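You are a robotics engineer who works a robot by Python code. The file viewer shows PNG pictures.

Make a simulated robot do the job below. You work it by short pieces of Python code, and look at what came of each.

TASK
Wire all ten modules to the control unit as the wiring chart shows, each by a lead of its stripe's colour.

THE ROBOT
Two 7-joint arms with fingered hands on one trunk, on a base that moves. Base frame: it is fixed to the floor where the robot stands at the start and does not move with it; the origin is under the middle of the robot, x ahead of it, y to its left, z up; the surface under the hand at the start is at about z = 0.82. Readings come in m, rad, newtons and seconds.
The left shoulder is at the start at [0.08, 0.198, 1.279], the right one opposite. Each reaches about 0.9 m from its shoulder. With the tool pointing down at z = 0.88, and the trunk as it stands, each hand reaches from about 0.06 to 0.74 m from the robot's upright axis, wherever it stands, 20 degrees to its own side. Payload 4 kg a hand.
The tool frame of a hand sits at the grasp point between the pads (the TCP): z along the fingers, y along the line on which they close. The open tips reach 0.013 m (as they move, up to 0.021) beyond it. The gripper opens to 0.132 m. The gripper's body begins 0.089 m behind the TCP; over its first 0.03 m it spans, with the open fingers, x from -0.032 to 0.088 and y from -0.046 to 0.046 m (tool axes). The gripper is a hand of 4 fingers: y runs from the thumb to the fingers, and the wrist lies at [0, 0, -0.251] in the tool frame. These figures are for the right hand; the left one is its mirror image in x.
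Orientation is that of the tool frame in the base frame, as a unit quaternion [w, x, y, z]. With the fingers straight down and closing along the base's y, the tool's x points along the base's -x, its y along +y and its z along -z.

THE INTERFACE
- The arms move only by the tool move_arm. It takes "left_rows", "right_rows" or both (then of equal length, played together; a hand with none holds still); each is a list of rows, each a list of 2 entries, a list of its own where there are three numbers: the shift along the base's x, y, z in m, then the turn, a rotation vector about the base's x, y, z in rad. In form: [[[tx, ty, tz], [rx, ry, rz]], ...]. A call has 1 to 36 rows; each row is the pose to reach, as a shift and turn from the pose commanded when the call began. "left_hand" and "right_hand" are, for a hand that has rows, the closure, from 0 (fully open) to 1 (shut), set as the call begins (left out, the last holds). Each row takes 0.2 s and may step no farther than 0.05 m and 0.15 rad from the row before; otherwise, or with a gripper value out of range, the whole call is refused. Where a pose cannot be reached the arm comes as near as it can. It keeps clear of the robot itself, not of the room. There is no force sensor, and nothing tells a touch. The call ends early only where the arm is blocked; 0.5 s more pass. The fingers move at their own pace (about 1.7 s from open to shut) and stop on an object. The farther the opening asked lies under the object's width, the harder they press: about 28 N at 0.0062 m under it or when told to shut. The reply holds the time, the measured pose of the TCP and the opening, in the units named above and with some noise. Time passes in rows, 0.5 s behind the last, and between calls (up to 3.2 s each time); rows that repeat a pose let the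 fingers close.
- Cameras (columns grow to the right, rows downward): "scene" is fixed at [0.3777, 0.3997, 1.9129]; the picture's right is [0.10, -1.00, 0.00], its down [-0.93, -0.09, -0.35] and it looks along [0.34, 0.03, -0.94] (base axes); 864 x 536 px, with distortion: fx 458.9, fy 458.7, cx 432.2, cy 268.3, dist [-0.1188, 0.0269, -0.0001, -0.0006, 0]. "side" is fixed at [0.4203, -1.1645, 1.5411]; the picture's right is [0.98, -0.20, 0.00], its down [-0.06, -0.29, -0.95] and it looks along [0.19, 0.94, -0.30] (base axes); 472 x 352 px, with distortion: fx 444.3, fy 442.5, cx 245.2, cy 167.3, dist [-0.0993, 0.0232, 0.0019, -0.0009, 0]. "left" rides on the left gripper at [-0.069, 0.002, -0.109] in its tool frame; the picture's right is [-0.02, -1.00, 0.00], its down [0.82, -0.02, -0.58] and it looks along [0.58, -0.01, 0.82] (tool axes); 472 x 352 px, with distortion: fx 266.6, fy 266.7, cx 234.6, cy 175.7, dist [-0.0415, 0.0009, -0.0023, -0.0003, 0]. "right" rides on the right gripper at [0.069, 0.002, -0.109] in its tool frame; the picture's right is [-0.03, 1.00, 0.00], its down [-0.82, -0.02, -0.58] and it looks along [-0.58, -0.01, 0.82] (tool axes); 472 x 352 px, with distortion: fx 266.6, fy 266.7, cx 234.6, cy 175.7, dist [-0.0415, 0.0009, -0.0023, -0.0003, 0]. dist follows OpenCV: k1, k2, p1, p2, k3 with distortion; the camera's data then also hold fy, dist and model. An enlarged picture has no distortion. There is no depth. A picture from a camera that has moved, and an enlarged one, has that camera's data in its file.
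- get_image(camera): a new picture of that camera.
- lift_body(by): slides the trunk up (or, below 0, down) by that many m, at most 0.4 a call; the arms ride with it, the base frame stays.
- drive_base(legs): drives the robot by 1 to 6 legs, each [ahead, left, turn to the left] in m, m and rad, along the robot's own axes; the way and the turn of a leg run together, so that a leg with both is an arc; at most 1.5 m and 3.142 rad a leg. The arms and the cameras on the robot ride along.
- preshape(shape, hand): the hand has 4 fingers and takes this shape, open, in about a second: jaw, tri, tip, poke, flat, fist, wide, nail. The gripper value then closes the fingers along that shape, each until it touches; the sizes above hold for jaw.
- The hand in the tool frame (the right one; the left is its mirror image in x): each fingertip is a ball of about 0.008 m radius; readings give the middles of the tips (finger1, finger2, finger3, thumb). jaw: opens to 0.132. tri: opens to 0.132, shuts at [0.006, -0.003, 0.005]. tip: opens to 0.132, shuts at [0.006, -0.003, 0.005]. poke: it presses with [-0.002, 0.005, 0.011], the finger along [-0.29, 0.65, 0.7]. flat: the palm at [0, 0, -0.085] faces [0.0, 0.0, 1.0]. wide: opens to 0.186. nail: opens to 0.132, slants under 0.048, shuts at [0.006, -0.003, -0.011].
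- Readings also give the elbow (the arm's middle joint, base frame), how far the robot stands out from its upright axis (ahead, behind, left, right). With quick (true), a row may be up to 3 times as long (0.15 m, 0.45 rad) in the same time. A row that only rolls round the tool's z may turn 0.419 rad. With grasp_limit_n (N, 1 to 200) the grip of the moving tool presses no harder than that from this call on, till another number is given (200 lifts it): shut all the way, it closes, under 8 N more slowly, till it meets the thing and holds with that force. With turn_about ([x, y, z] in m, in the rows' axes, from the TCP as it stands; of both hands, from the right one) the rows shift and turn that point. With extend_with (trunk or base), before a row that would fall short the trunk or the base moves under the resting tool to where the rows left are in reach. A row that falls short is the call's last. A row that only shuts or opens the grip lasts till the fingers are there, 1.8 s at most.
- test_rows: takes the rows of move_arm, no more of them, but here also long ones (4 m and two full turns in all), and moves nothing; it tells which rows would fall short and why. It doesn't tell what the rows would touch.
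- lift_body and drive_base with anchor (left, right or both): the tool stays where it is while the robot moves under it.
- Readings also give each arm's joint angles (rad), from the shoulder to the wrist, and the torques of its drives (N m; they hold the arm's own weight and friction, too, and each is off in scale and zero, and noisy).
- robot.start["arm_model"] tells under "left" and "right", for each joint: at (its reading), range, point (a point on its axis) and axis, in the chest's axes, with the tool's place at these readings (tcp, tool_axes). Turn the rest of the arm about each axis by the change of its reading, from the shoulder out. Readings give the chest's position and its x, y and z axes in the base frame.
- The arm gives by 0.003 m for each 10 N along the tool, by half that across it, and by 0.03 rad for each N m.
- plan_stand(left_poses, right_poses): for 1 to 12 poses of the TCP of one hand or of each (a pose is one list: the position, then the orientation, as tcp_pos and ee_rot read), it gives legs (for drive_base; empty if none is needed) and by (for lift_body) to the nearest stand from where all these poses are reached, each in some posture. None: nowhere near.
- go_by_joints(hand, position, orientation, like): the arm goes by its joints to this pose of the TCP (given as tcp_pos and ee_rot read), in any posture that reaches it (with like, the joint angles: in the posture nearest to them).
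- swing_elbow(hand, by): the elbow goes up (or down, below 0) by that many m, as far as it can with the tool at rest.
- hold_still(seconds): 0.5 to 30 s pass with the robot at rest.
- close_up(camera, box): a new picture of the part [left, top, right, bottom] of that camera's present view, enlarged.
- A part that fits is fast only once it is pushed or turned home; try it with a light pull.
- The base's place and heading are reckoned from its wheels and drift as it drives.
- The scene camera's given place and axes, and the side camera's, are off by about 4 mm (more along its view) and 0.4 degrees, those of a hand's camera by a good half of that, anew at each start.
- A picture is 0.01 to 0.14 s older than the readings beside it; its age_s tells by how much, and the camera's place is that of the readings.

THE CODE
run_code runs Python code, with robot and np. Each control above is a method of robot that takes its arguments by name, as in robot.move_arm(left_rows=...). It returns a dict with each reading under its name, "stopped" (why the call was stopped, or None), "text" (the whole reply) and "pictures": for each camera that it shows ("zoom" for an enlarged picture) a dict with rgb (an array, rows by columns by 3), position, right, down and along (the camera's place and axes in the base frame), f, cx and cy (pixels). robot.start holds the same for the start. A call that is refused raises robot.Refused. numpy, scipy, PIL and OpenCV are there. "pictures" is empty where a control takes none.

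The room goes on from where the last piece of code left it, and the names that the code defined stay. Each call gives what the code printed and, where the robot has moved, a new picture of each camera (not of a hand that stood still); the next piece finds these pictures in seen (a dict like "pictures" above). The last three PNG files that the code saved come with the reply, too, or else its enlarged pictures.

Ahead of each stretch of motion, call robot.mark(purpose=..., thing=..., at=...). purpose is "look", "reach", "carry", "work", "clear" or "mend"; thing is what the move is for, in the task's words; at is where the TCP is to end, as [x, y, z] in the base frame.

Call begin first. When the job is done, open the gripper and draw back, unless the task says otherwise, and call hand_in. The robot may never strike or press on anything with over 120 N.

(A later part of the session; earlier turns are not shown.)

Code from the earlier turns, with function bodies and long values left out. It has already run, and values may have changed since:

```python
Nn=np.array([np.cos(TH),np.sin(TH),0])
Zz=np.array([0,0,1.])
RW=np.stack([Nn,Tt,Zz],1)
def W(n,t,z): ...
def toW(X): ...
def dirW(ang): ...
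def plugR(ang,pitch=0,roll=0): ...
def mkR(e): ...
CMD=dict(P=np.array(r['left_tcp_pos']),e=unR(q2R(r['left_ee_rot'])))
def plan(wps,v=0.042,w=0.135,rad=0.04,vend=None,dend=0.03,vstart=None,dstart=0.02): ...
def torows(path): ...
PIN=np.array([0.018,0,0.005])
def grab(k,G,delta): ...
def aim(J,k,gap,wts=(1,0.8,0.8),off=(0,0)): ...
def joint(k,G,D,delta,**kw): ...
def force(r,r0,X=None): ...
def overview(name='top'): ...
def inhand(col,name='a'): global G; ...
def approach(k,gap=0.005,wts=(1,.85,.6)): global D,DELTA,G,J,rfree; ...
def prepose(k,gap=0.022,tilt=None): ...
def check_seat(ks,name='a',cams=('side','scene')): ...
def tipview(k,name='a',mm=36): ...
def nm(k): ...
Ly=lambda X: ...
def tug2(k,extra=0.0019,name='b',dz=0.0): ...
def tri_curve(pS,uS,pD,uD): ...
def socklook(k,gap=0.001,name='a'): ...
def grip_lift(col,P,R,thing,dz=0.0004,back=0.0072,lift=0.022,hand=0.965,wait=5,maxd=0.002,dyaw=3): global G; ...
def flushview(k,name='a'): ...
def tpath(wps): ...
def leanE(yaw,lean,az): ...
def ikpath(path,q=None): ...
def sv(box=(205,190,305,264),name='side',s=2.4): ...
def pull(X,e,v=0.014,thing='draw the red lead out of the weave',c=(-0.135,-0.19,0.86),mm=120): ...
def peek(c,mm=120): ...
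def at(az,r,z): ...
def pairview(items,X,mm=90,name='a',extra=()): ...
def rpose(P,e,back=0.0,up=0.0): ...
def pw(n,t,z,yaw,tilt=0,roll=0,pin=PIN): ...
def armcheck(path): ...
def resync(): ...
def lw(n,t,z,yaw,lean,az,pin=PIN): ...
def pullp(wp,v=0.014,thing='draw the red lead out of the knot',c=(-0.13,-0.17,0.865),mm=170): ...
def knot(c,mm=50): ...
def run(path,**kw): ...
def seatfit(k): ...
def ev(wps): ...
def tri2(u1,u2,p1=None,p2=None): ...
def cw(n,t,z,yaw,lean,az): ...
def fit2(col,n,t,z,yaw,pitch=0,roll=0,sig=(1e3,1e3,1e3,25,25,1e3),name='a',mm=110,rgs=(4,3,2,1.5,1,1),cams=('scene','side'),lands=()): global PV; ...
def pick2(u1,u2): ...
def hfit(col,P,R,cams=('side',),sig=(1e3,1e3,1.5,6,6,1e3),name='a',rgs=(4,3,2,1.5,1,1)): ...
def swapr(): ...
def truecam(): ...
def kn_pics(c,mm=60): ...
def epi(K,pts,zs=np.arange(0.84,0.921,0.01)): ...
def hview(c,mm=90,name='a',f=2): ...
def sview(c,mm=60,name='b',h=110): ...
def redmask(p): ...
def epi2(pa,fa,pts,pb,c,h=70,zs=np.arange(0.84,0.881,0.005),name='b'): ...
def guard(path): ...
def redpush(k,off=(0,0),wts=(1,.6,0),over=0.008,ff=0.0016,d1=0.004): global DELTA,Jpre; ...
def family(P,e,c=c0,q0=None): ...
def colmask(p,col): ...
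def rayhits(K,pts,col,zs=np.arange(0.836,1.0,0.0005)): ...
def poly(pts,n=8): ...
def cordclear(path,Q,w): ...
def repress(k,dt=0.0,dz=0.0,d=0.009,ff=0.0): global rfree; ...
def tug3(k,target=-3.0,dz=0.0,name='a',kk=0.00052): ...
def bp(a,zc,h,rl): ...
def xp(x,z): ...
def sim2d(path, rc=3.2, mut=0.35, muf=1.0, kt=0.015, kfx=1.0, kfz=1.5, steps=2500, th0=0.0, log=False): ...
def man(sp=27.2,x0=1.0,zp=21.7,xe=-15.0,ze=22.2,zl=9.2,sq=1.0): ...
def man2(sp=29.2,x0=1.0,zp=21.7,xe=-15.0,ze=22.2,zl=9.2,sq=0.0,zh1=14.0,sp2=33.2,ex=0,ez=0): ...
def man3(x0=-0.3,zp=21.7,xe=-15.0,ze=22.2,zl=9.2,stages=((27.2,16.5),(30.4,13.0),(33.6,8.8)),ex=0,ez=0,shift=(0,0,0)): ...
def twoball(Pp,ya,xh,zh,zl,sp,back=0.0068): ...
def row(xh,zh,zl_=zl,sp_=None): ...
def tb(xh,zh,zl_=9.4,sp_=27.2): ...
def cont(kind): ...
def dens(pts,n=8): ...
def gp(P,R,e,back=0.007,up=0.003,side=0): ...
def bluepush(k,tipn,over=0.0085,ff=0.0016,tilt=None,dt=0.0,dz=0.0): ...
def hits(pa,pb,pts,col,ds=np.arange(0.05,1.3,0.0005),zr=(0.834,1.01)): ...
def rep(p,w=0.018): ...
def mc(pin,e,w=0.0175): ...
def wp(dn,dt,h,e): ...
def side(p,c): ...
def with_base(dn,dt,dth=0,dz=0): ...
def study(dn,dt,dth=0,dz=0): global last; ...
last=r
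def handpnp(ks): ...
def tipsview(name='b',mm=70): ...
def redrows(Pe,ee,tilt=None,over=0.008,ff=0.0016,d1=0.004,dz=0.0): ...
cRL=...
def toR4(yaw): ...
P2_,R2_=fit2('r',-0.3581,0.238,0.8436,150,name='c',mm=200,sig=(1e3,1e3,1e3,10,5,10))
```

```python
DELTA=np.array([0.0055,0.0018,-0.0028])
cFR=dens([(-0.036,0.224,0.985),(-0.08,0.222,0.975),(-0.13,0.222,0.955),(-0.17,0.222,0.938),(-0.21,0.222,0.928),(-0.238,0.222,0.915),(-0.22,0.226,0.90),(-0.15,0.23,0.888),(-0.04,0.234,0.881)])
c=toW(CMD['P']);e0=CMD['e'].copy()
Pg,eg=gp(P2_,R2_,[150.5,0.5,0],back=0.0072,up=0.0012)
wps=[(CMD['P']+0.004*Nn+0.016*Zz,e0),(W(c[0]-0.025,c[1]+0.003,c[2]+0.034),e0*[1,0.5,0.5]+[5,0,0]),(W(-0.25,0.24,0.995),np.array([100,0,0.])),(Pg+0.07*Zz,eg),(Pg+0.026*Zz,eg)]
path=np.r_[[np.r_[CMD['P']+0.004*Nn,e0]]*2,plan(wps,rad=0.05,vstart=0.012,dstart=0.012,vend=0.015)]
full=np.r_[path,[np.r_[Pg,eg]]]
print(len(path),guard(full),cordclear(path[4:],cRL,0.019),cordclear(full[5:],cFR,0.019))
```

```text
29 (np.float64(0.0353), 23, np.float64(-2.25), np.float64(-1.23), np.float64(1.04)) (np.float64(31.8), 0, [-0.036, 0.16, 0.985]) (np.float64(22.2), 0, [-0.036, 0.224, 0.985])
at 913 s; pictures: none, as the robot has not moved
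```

```python
robot.mark(purpose='clear',thing='the seated FRONT RIGHT plug',at=path[4,:3].tolist())
robot.mark(purpose='reach',thing='red plug of the lead in port 3',at=Pg.tolist())
r=run(path,hand=0.85)
Pc,Rc=hfit('r',P2_,R2_,sig=(1e3,1e3,0.5,4,3,8),cams=(),rgs=(6,4,3,2,1.5,1,1))
check_seat(['FR','RL','RR',1,2,3,4],None)
overview()
```

```text
t 919.5 stop None W [-0.3343  0.225   0.8778] e [150.52   0.73  -0.23] err mm [ 6.83  1.03 -0.47] w 0.0201 q [1.161, -0.775, 1.51, 0.766, 0.559, -1.817, 1.016] cz 1.4077
[-0.3551  0.2402  0.8433] [149.9   1.8  -0.3] {'med': 0.24, 'n': 131, 'sd': [0.2, 0.12, 0.35, 0.79, 1.13, 0.18]}
pinch in plug [-5.94  2.95  1.48]
FR front gap mm -0.19 t,z [ 0.1 -0.1] [ 1.  -0.9  1. ] 0.22 153 0.13
RL front gap mm -0.2 t,z [ 0.2 -0.2] [ 0.7 -0.4  2.5] 0.28 156 0.13
RR front gap mm -0.08 t,z [-0.2 -0.1] [ 1.3 -0.8  1.3] 0.2 157 0.13
1 front gap mm 0.19 t,z [0.1 0.1] [ 0.5 -0.6 -0.3] 0.22 114 0.16
2 front gap mm -0.19 t,z [-0.2  0.1] [-3.6 -1.3  0.5] 0.79 147 0.17
3 front gap mm 0.36 t,z [ 0.1 -0. ] [ 0.7 -0.2  1.1] 0.16 151 0.14
4 front gap mm 0.12 t,z [-0.2 -0.2] [ 0.9  2.1 -2.3] 0.46 148 0.15
at 920 s; pictures: scene, left, side, a.png, top.png
```

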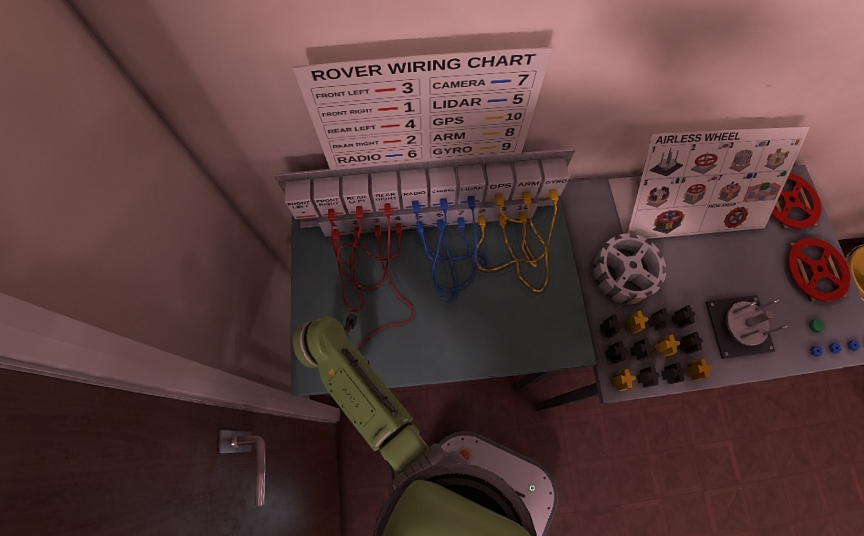

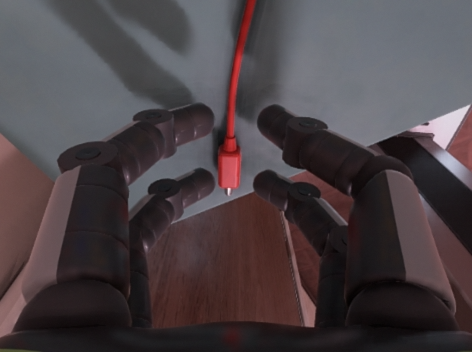

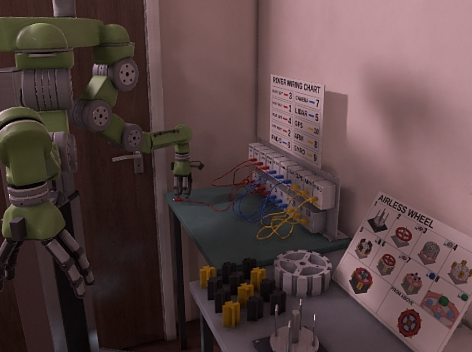

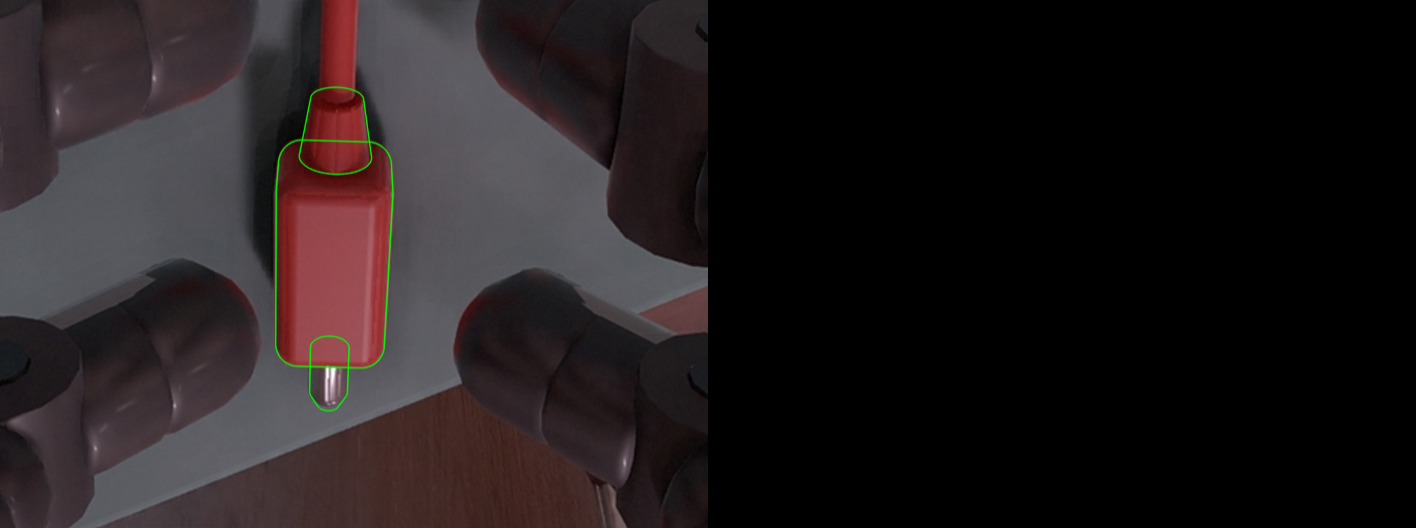

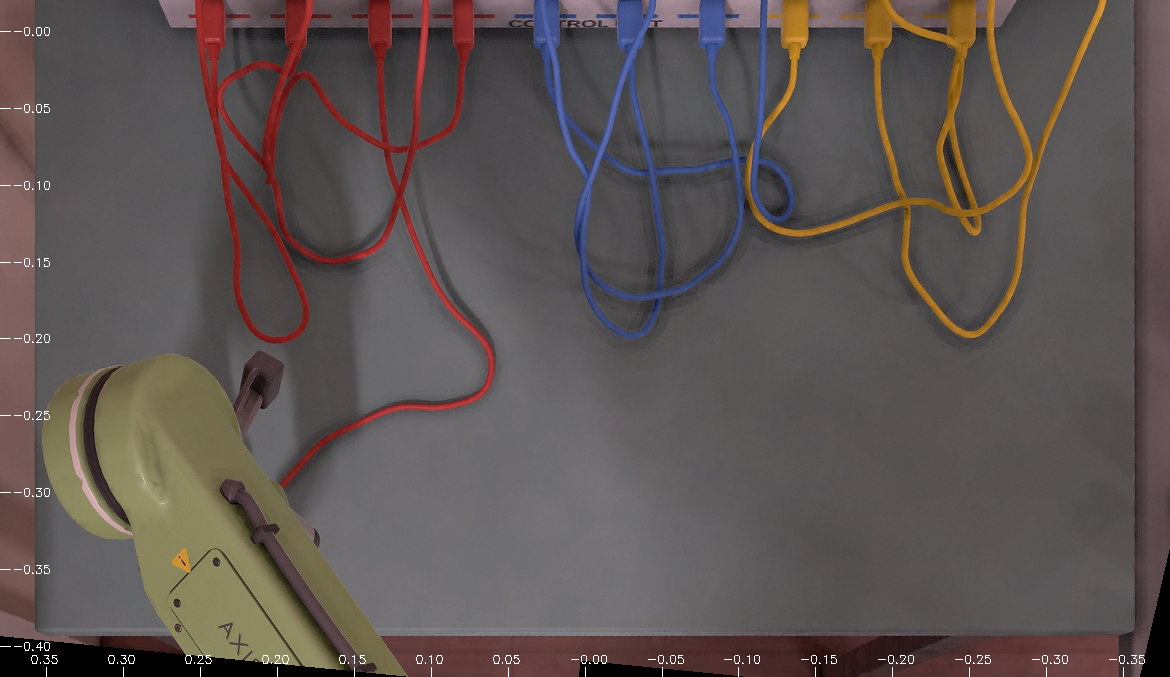

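```python
Ptrue=Pc+RW@DELTA
Pg,eg=gp(Ptrue,Rc,[149.5,0.5,0],back=0.0072,up=0.002)
print(toW(Pg+RW@DELTA+mkR(eg)@PIN))
path=plan([(Pg+0.012*Zz,eg),(Pg,eg)],v=0.009,rad=0.01,vend=0.005,dend=0.006)
r0=last
r=run(path,hand=0.855);print(force(r,r0,CMD['P']))
Pc,Rc=hfit('r',Ptrue,Rc,sig=(1e3,1e3,0.7,6,3,8),cams=())
```

```text
[-0.3488  0.2366  0.8451]
t 921.0 stop None W [-0.3321  0.2274  0.8535] e [149.6    0.74  -0.22] err mm [6.66 1.78 0.73] w 0.0201 q [1.161, -0.714, 1.435, 0.731, 0.527, -1.749, 0.97] cz 1.4078
(array([ 0.4, -0.5, -2.9]), 1.4)
[-0.3541  0.2402  0.842 ] [149.7   0.6  -0.8] {'med': 0.29, 'n': 126, 'sd': [0.24, 0.14, 0.36, 0.76, 0.92, 0.18]}
pinch in plug [-6.34  0.41  3.16]
at 921 s; pictures: scene, left, side, a.png
```

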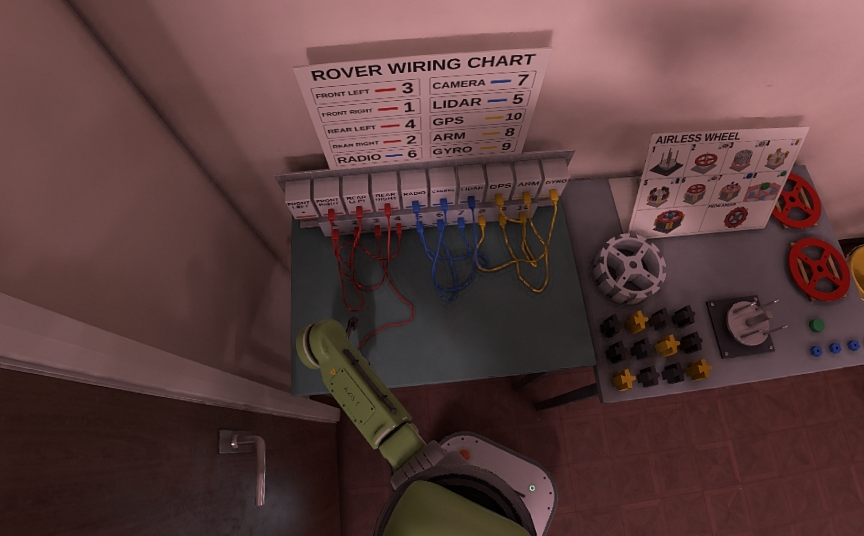

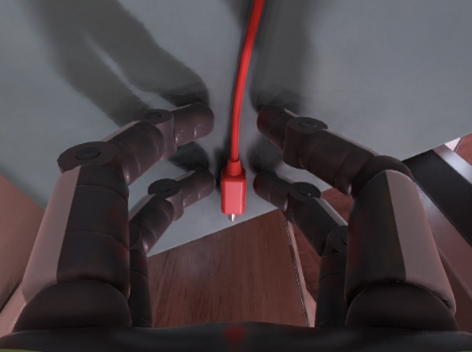

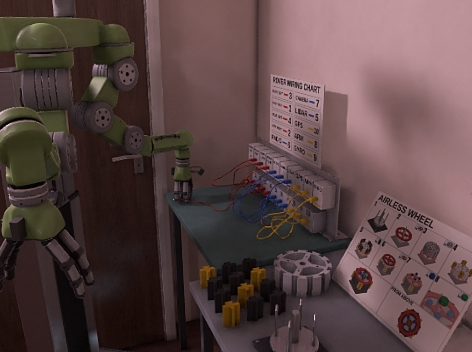

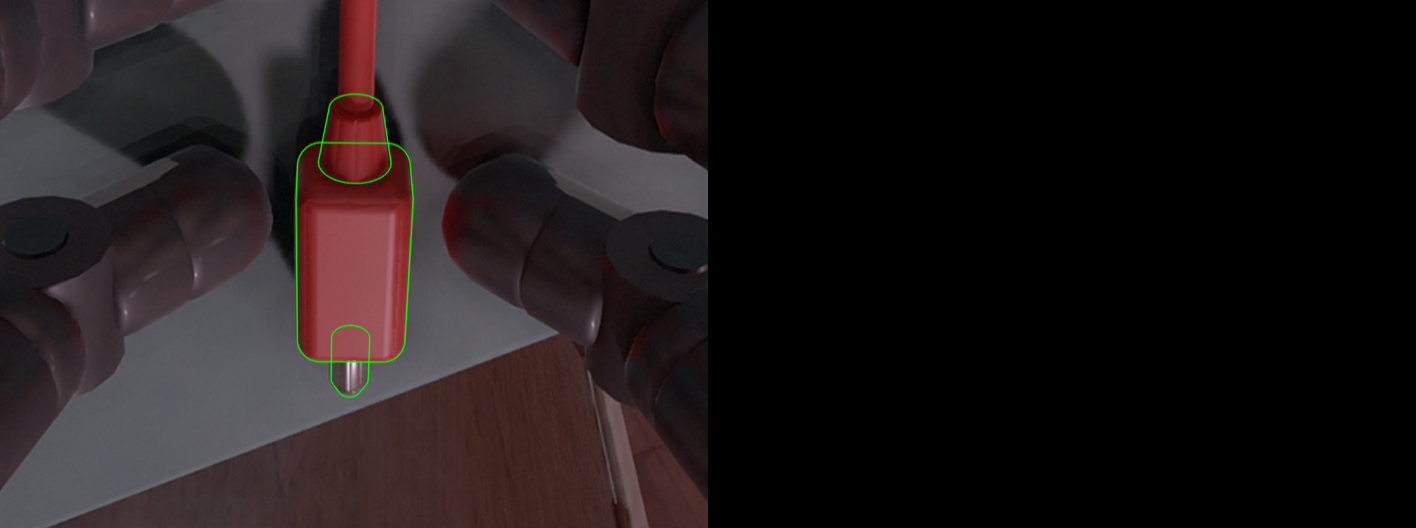

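```python
e=CMD['e'].copy();Pd=CMD['P']-0.0007*Zz-0.0007*dirW(e[0])
G=((mkR(e).T@(Pc-Pd))*[1,0,1]-[0,0,0.0005],mkR(e).T@plugR(e[0],0,0))
robot.mark(purpose='carry',thing='red plug of the lead in port 3',at=(Pd+0.025*Zz).tolist())
rows=np.r_[np.tile(np.r_[Pd,e],(5,1)),[np.r_[Pd+0.025*u*Zz+0.005*u*Nn,e+[-5*u,0,0]] for u in (0.2,0.6,1)]]
r=run(rows,hand=0.985);inhand('r')
```

```text
t 923.0 stop None W [-0.327   0.2269  0.8773] e [144.59   0.68  -0.44] err mm [6.15 1.63 0.23] w 0.0 q [1.148, -0.744, 1.491, 0.756, 0.559, -1.817, 0.923] cz 1.4077
G [24.77 -0.73  6.24] ypr [1.58 5.   0.25] {'med': 0.37, 'n': 79, 'sd': [0.33, 0.23, 0.53, 1.04, 1.45, 0.25]} [[-0.0187, 0.0058, 0.0062], [0.0178, 0.0111, 0.0049], [0.0181, -0.0116, 0.004], [-0.0181, 0.0003, 0.0048]]
at 923 s; pictures: scene, left, side, a.png
```

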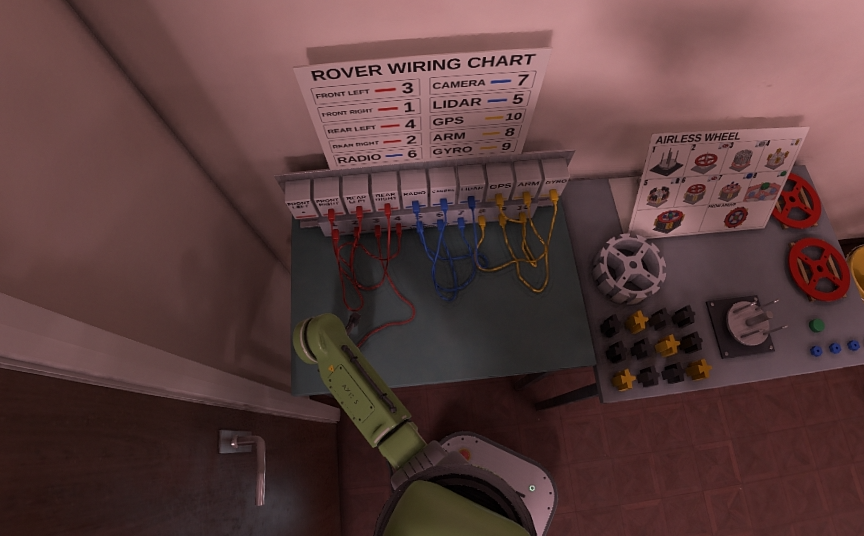

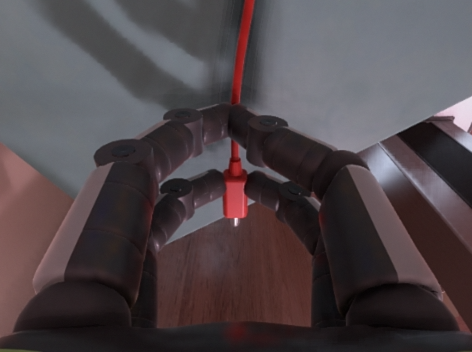

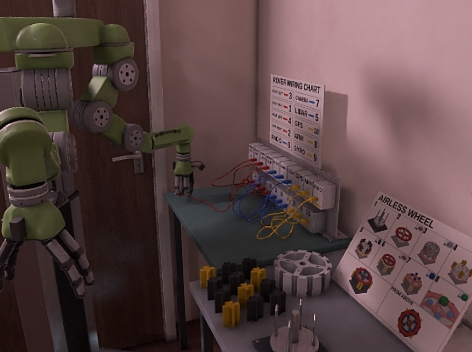

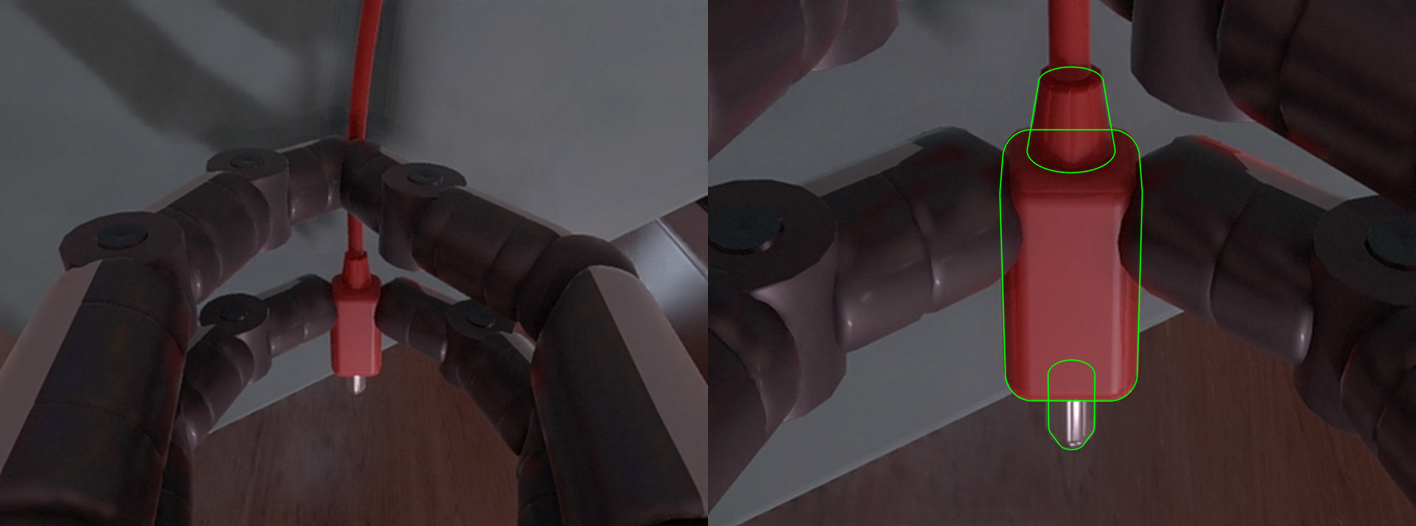

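```python
DELTA=np.array([0.0064,0.0019,-0.0036])
cFR=dens([(-0.036,0.224,0.985),(-0.08,0.222,0.975),(-0.13,0.218,0.955),(-0.17,0.215,0.938),(-0.21,0.213,0.928),(-0.232,0.195,0.915),(-0.21,0.178,0.90),(-0.15,0.205,0.888),(-0.04,0.234,0.881)])
for tl in (0,-2,-4,-5):
    Pe,ee=prepose('FL',tilt=tl);c=toW(Pe)
    via=[pw(-0.30,0.283,0.888,105,0,0),pw(-0.21,0.303,0.925,55,0,0)]
    path=plan(via+[(W(c[0]-0.045,c[1]+0.003,c[2]),ee+[6,0,0]),(Pe,ee)],vend=0.012,rad=0.05)
    push=np.array([np.r_[Pe+d*Nn,ee] for d in (0.011,0.022,0.031,0.040)]);full=np.r_[path,push];Q=ikpath(full)
    print(tl,len(path),guard(path),cordclear(path,cFR,0.013),[(round(float(q[3]),2),round(float(np.max(e_))*1e3,1)) for q,e_ in Q[-5:]])
    print('   ',robot.test_rows(left_rows=torows(full))['text'].split('\n')[0][:330])
```

```text
0 25 (np.float64(0.0396), 0, np.float64(-2.12), np.float64(-1.38), np.float64(0.9)) (np.float64(26.4), 24, [-0.047, 0.223, 0.982]) [(0.36, 0.0), (0.33, 0.0), (0.3, 0.0), (0.28, 0.1), (0.26, 0.2)]
    every row is in reach
-2 25 (np.float64(0.0396), 0, np.float64(-2.14), np.float64(-1.36), np.float64(0.9)) (np.float64(26.8), 24, [-0.047, 0.223, 0.982]) [(0.33, 0.0), (0.3, 0.0), (0.28, 0.1), (0.26, 0.1), (0.26, 0.2)]
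    every row is in reach
-4 25 (np.float64(0.0396), 0, np.float64(-2.16), np.float64(-1.35), np.float64(0.9)) (np.float64(27.3), 24, [-0.047, 0.223, 0.982]) [(0.3, 0.0), (0.28, 0.1), (0.26, 0.2), (0.26, 0.1), (0.41, 6.4)]
    left hand would fall short: row 29 (row 29: the arm is stretched; short by 0.01 m and 0.0 rad; the last pose is in reach with the trunk moved by -0.05 m; with extend_with the robot looks for a place from which the rows are in reach)
-5 25 (np.float64(0.0396), 0, np.float64(-2.17), np.float64(-1.35), np.float64(0.9)) (np.float64(27.5), 24, [-0.047, 0.223, 0.982]) [(0.29, 0.1), (0.27, 0.1), (0.25, 0.1), (0.33, 2.0), (0.17, 10.3)]
    left hand would fall short: row 28, 29 (row 28: the arm is stretched; short by 0.005 m and 0.0 rad; the last pose is in reach with the trunk moved by -0.1 m; with extend_with the robot looks for a place from which the rows are in reach)
at 923 s; pictures: scene, side
```

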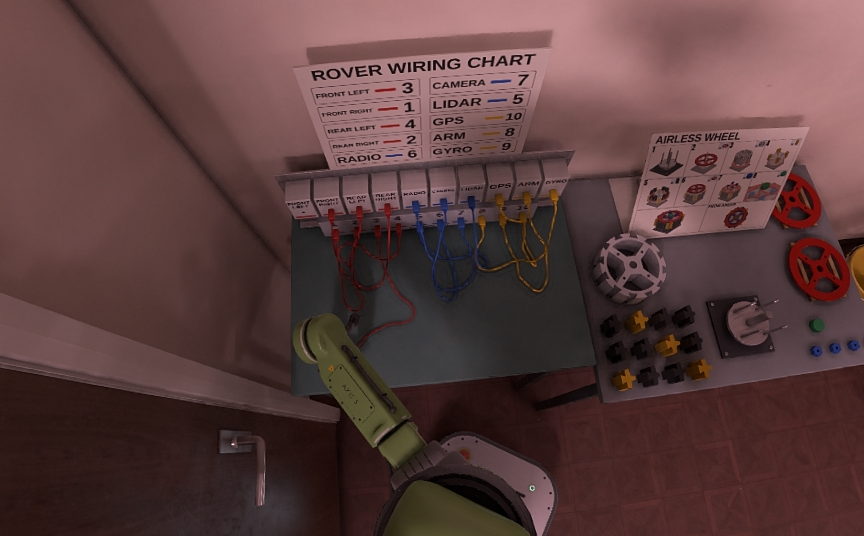

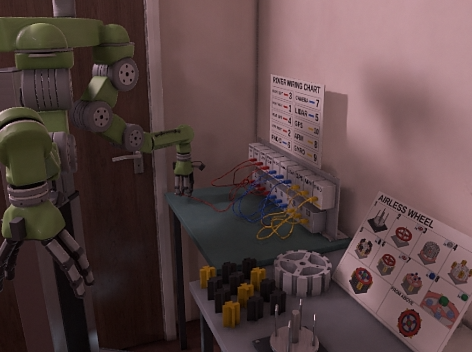

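```python
Pe,ee=prepose('FL',tilt=-3.5);c=toW(Pe)
via=[pw(-0.30,0.283,0.888,105,0,0),pw(-0.21,0.303,0.925,55,0,0)]
path=plan(via+[(W(c[0]-0.045,c[1]+0.003,c[2]),ee+[6,1,0]),(Pe,ee)],vend=0.012,rad=0.05)
robot.mark(purpose='carry',thing='red plug to module FRONT LEFT',at=Pe.tolist())
rfree=run(path);print(rfree['left_fingertips']);D=grab('FL',G,DELTA);J=joint('FL',G,D,DELTA,gsig=(2,1,2,3,8,4))
sview((-0.14,0.2,0.90),260,'b',h=130)
```

```text
t 928.5 stop None W [-0.0695  0.2892  0.997 ] e [-1.66 -3.39 -0.64] err mm [ 6.08  3.14 -0.14] w 0.0 q [0.984, 0.799, 0.497, 0.29, 0.654, -2.018, -1.365] cz 1.4074
[[-0.0187, 0.0058, 0.0062], [0.0178, 0.0111, 0.0049], [0.0181, -0.0116, 0.004], [-0.0181, 0.0003, 0.0048]]
tip-socket mm [-22.51  -0.24  -0.05] sd [0.17 0.15 0.29] plug ypr [-0.01  1.87  0.13] sd(r,p,y) [1.07 0.6  0.21]
  delta [ 6.02  1.71 -4.17] drot [-0.14 -0.24  0.17] G [24.62 -0.63  6.18] dG [-0.16  0.09 -0.06  0.17 -0.63 -0.2 ] bias [-0.3   0.17 -0.07] res [(77, 0.32), (26, 0.23), (34, 0.27), (2, 0.1)]
at 929 s; pictures: scene, left, side, a.png, b.png
```

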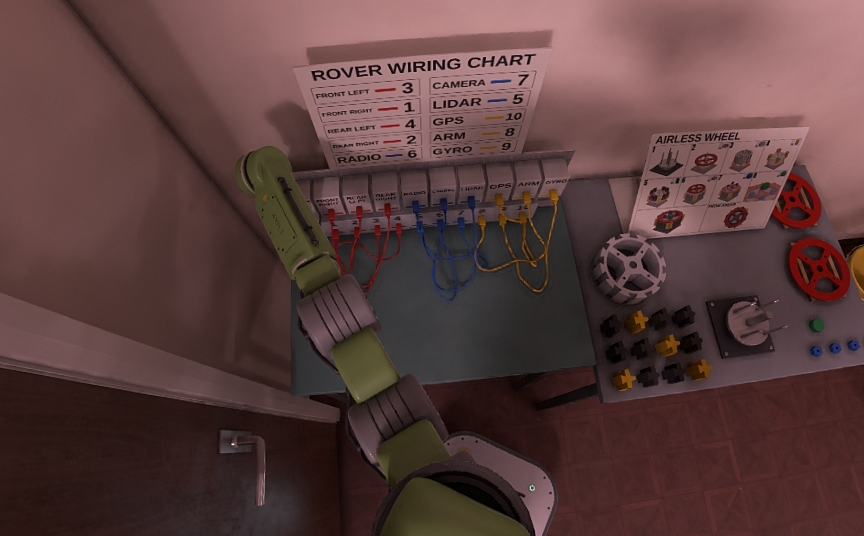

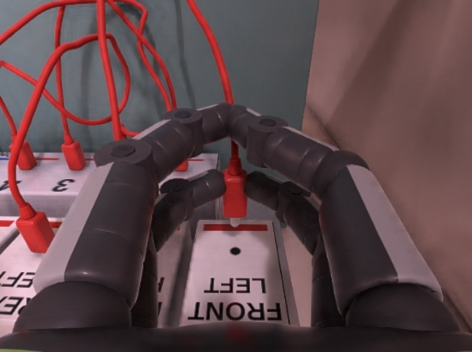

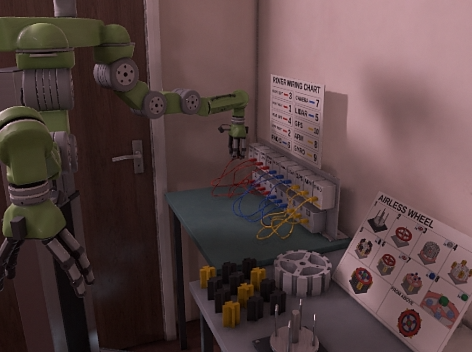

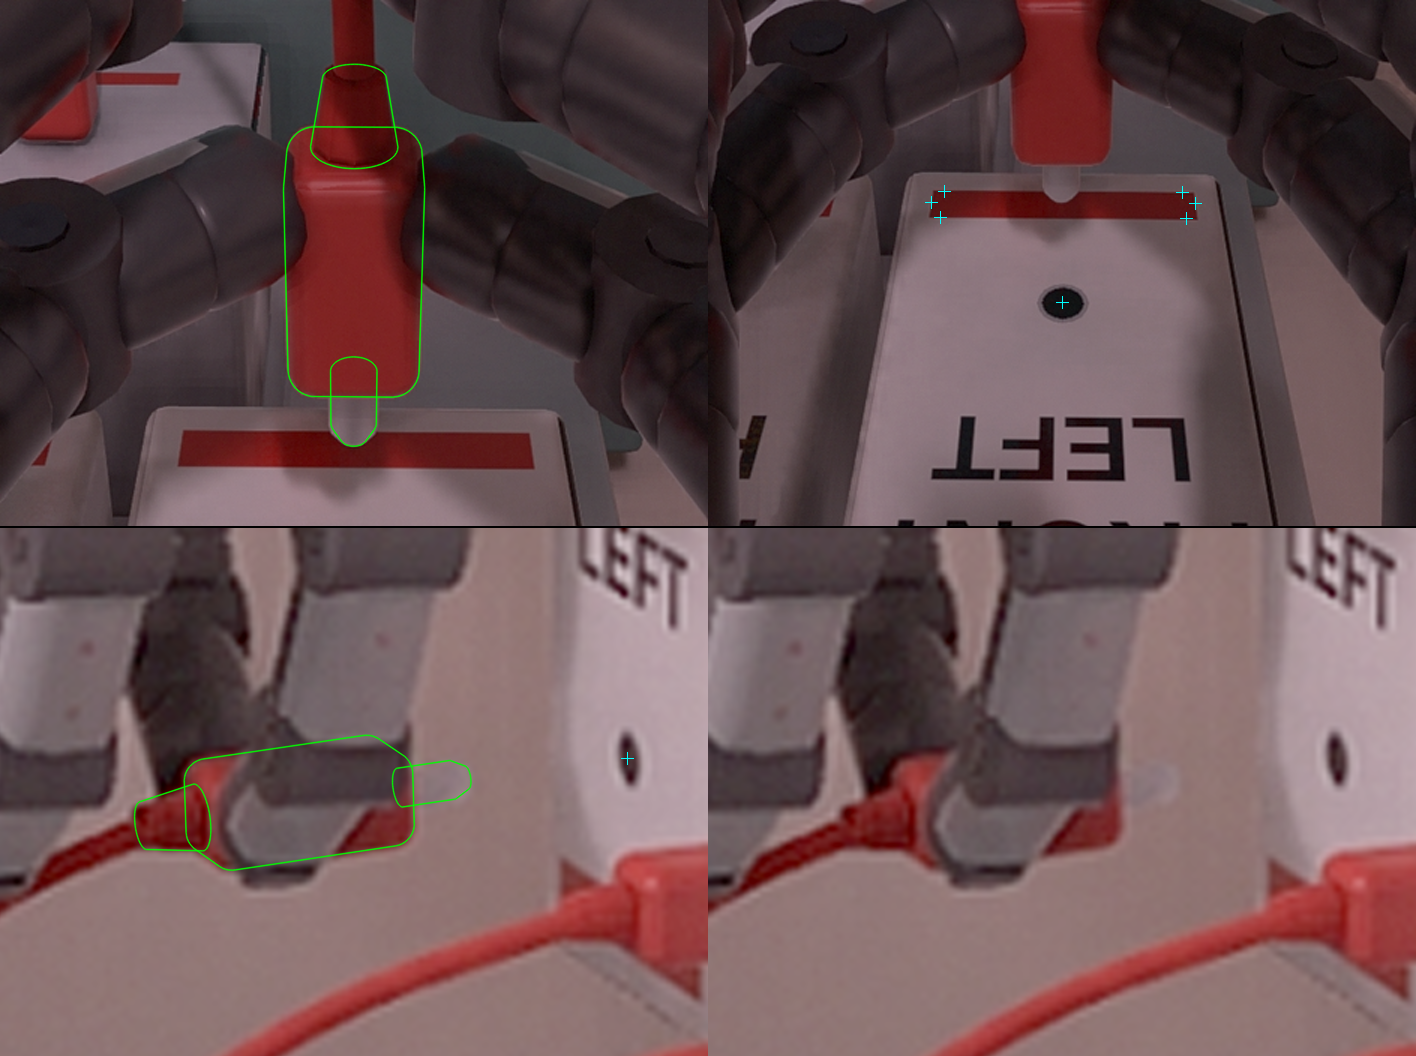

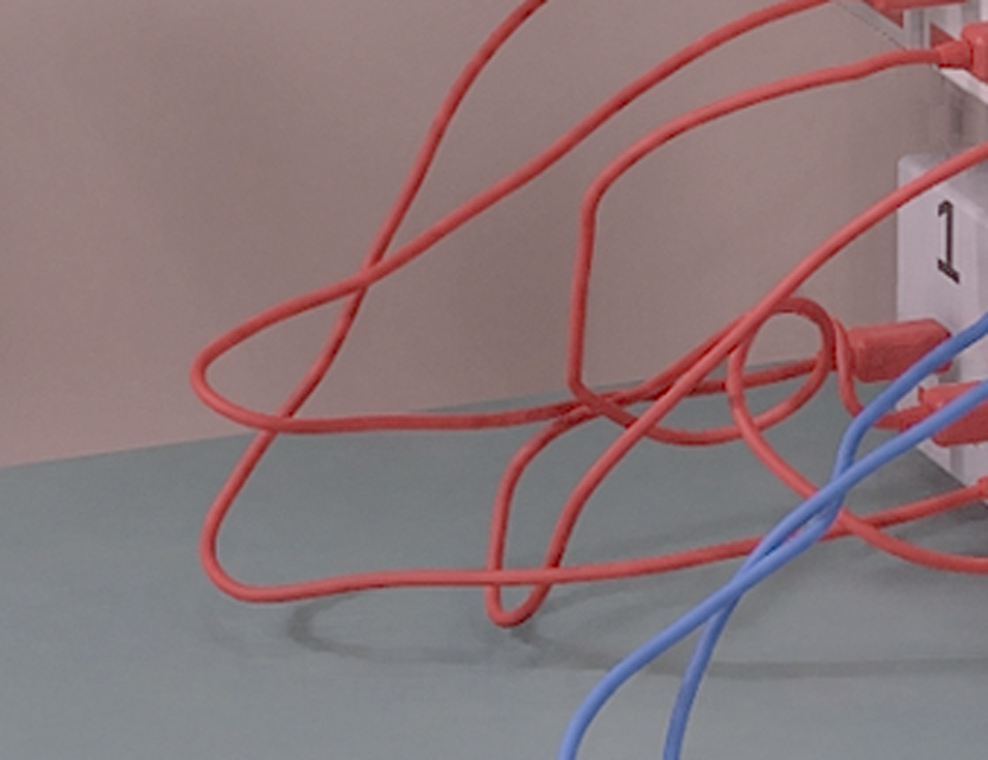

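```python
approach('FL',gap=0.005,wts=(1,0,0))
Pe,ee=aim(J,'FL',0.003,(1,0,0),(0,0.0002))
A_,C_=redrows(Pe,ee,tilt=-1.0,dz=0.0006,over=0.0085)
print(robot.test_rows(left_rows=torows(np.r_[A_,C_]))['text'].split('\n')[0])
```

```text
t 930.6 stop None W [-0.0521  0.288   0.9984] e [-1.66 -3.39 -0.64] err mm [5.97 1.68 1.21] w 0.0 q [0.972, 0.967, 0.307, 0.257, 0.613, -1.936, -1.396] cz 1.4074
socket not found
tip-socket mm [-4.99  0.06  0.06] sd [0.21 0.44 0.33] plug ypr [-0.06  1.91  0.4 ] sd(r,p,y) [1.   0.61 0.19]
  delta [ 6.04  1.8  -4.06] drot [-0.04 -0.13  0.1 ] G [24.62 -0.63  6.2 ] dG [ 0.01 -0.    0.02  0.16 -0.15  0.02] bias [-0.64  0.18  0.01] res [(77, 0.45), (24, 0.23), (7, 0.35)]
every row is in reach
at 931 s; pictures: scene, left, side, a.png
```

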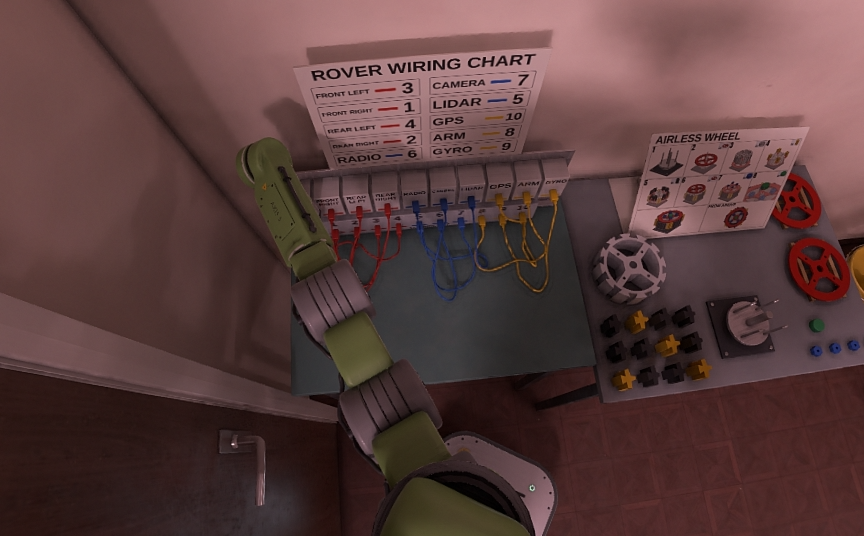

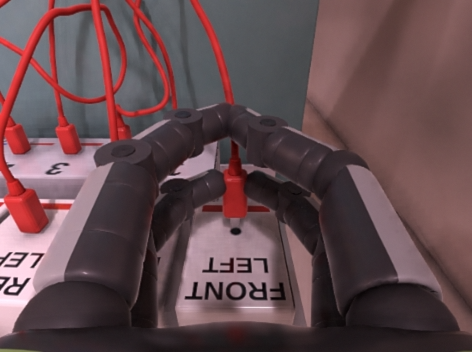

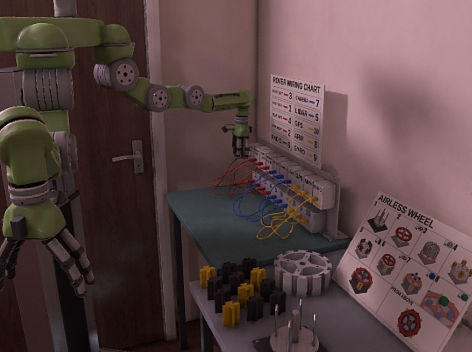

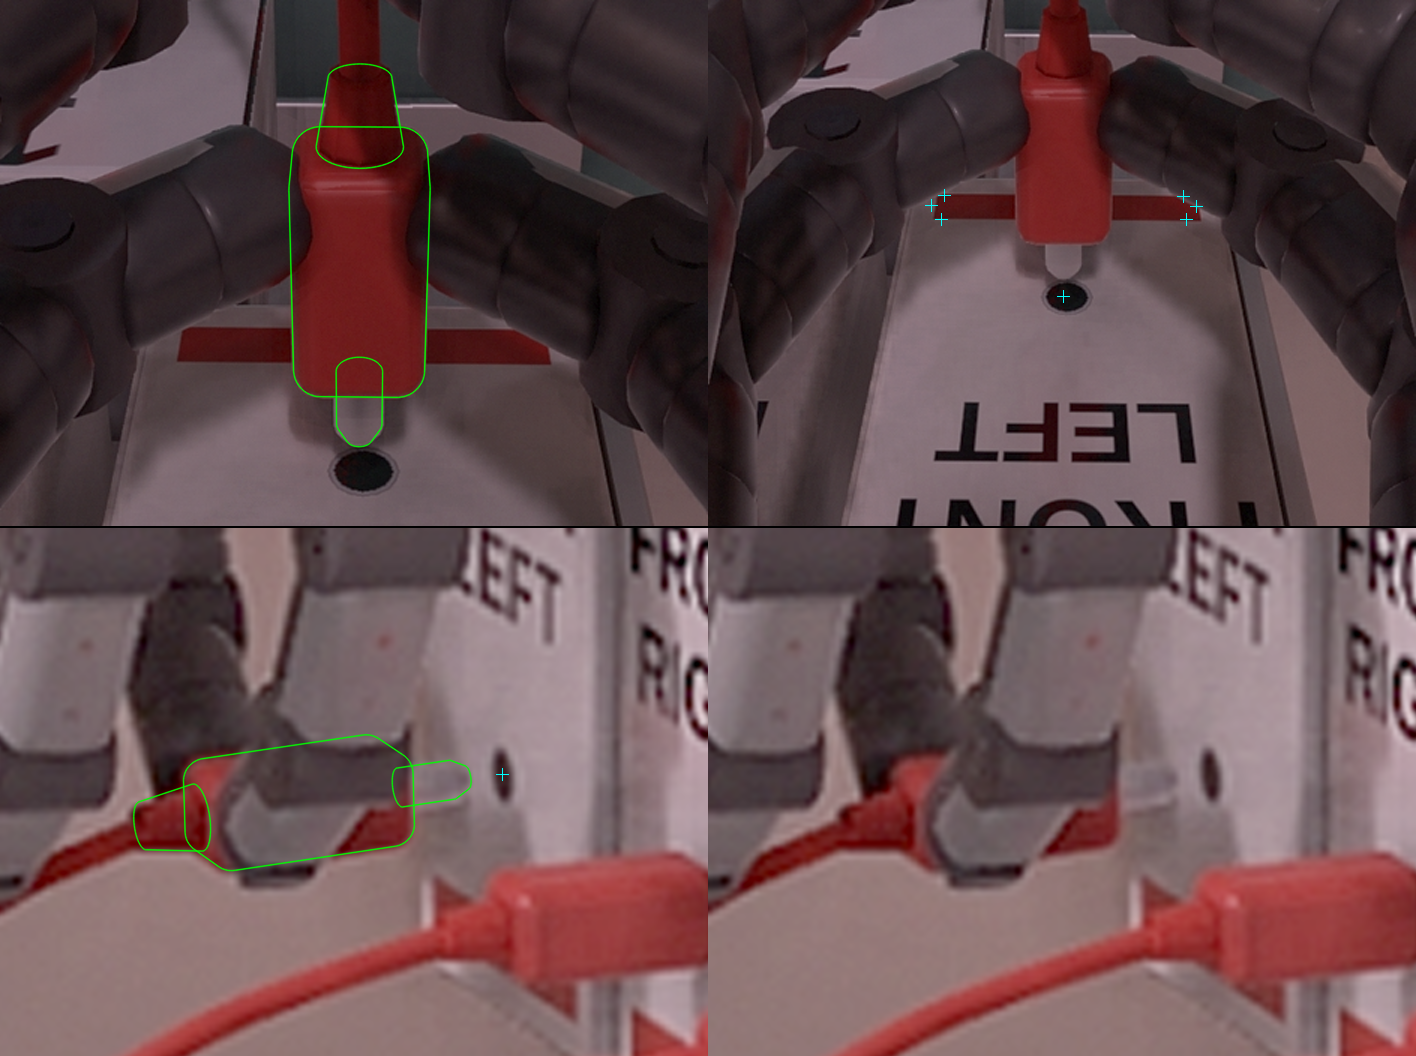

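```python
Pe,ee=aim(J,'FL',0.003,(1,0,0),(0.0005,0.0005));Jpre=J;DELTA=J['delta'].copy()
A_,C_=redrows(Pe,ee,tilt=-1.0,dz=0.0005,over=0.0088,ff=0.0014)
robot.mark(purpose='work',thing='press the plug home in '+nm('FL'),at=(Pe+0.0122*Nn).tolist())
r=run(A_,hand=1.0);F=force(r,rfree);print('entered',F)
err=(np.array(r['left_tcp_pos'])-CMD['P'])@Nn
pk=tipview('FL','b',mm=40)
if F[0][0]<7.5 and err>0.003:
    r=run(C_);print('push',force(r,rfree),[t[1] for t in r['left_fingertips']]);tipview('FL','a',mm=50)
    check_seat(['FL'],None,cams=('side',))
```

```text
t 931.6 stop None W [-0.0431  0.2884  0.9997] e [-1.66 -3.5  -0.63] err mm [6.03 1.72 2.07] w 0.0 q [0.967, 1.093, 0.154, 0.244, 0.585, -1.881, -1.415] cz 1.4076
entered (array([ 3.4, -0.1, -0.9]), 1.7)
t 933.2 stop None W [-0.0356  0.288   0.9974] e [-1.77 -1.43 -0.57] err mm [-0.24  1.34 -1.36] w 0.0 q [0.967, 1.126, 0.098, 0.258, 0.572, -1.826, -1.442] cz 1.4066
push (array([12.4, -1.1,  0.5]), 2.6) [0.0058, 0.0109, -0.0116, 0.0003]
FL front gap mm -0.07 t,z [0. 0.] [-0.  -0.5  0.2] 0.19 25 0.45
at 933 s; pictures: scene, left, side, b.png, a.png
```

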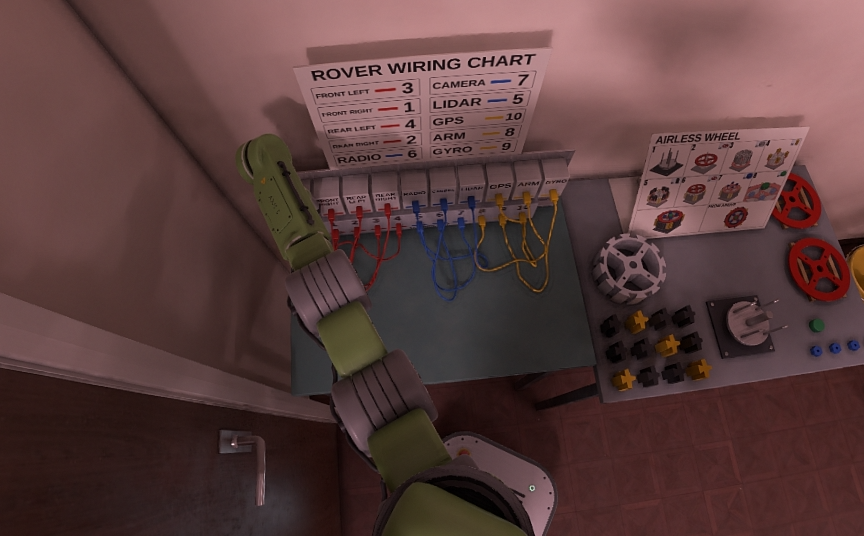

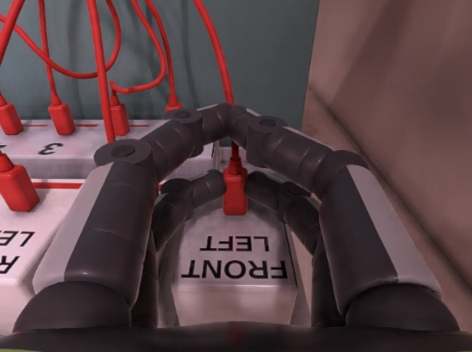

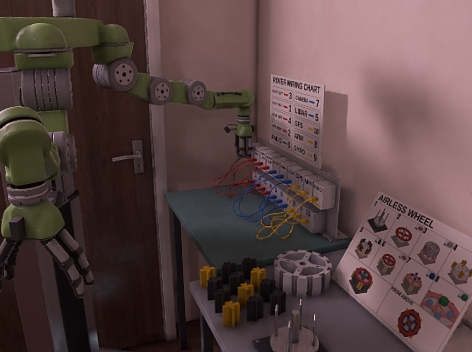

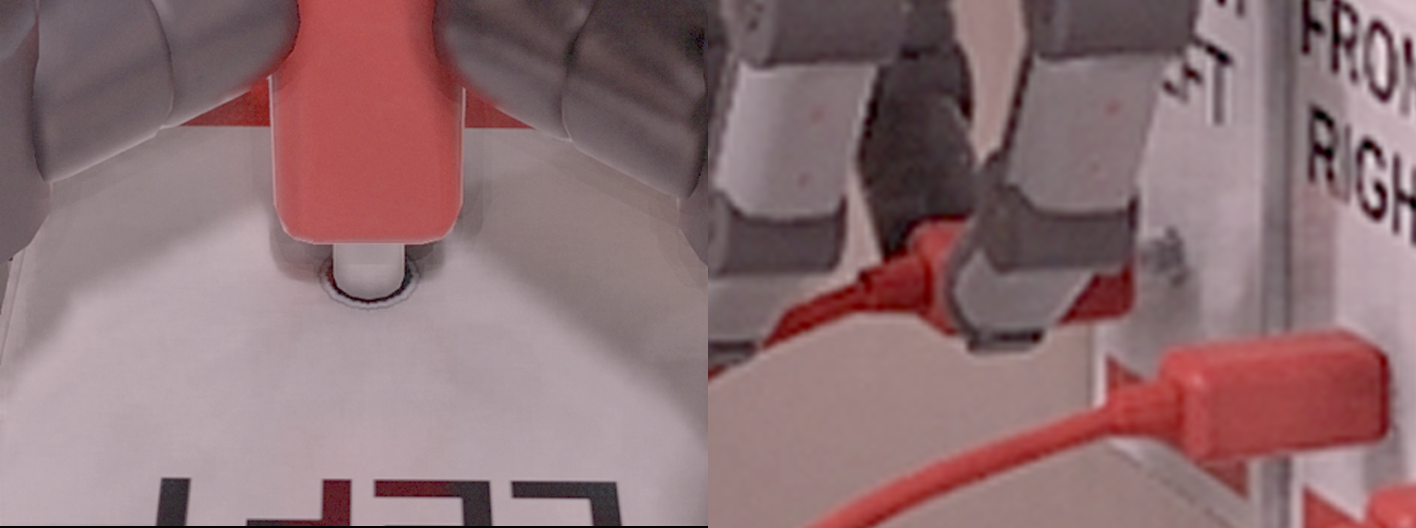

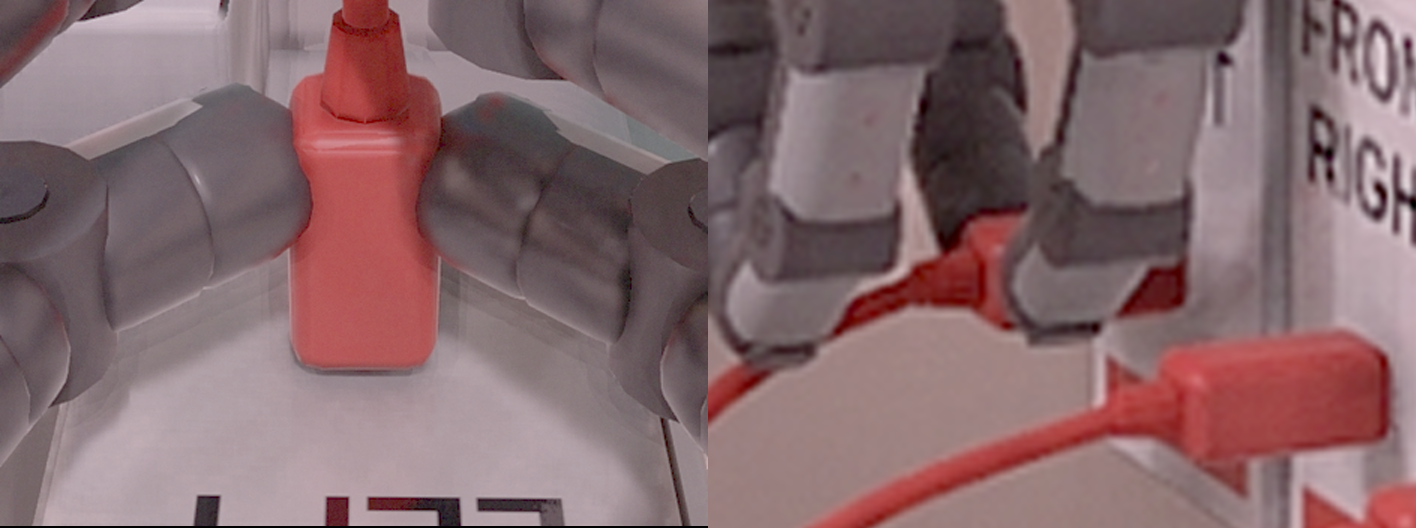

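```python
print(CMD)
print(toW(np.array(last['left']['tcp_pos'])) if 'left' in last else list(last.keys()))
```

```text
{'P': array([0.7905, 0.7302, 0.9988]), 'e': array([-1.5101, -1.    , -0.2639])}
['stopped', 'text', 'time', 'left_tcp_pos', 'left_ee_rot', 'left_width', 'left_shape', 'left_fingertips', 'left_joint angles', 'left_joint torques', 'left_elbow', 'right_tcp_pos', 'right_ee_rot', 'right_width', 'right_shape', 'right_fingertips', 'right_joint angles', 'right_joint torques', 'right_elbow', "left joints allow a turn about the tool's z of", 'trunk travel left (down, up)', 'robot x, y, heading', 'stands out', 'chest position', 'chest axes', 'pictures']
at 933 s; pictures: none, as the robot has not moved
```

```python
print(force(last,rfree))
tug3('FL',dz=-0.0019,kk=0.0006)
check_seat(['FL',3],'b',cams=('side',))
print(CMD, toW(CMD['P']), last['left_width'])
```

```text
(array([12.4, -1.1,  0.5]), 2.6)
t 934.3 stop None W [-0.0367  0.2885  0.9979] e [-1.65 -1.3  -0.35] err mm [7.96 1.76 1.04] w 0.0 q [0.969, 1.025, 0.229, 0.265, 0.593, -1.868, -1.422] cz 1.4065
pull 9.2 (array([ 0.9, -2.1, -1.3]), 2.0)
FL front gap mm -0.21 t,z [-0. -0.] [-0.1 -0.   0.2] 0.29 25 0.43
3 front gap mm 0.4 t,z [0. 0.] [0.2 0.  0.1] 0.12 56 0.32
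{'P': array([0.7814, 0.7284, 0.9969]), 'e': array([-1.5101, -1.3   , -0.2639])} [-0.0446  0.2867  0.9969] 0.0
at 934 s; pictures: scene, side, a.png, b.png
```

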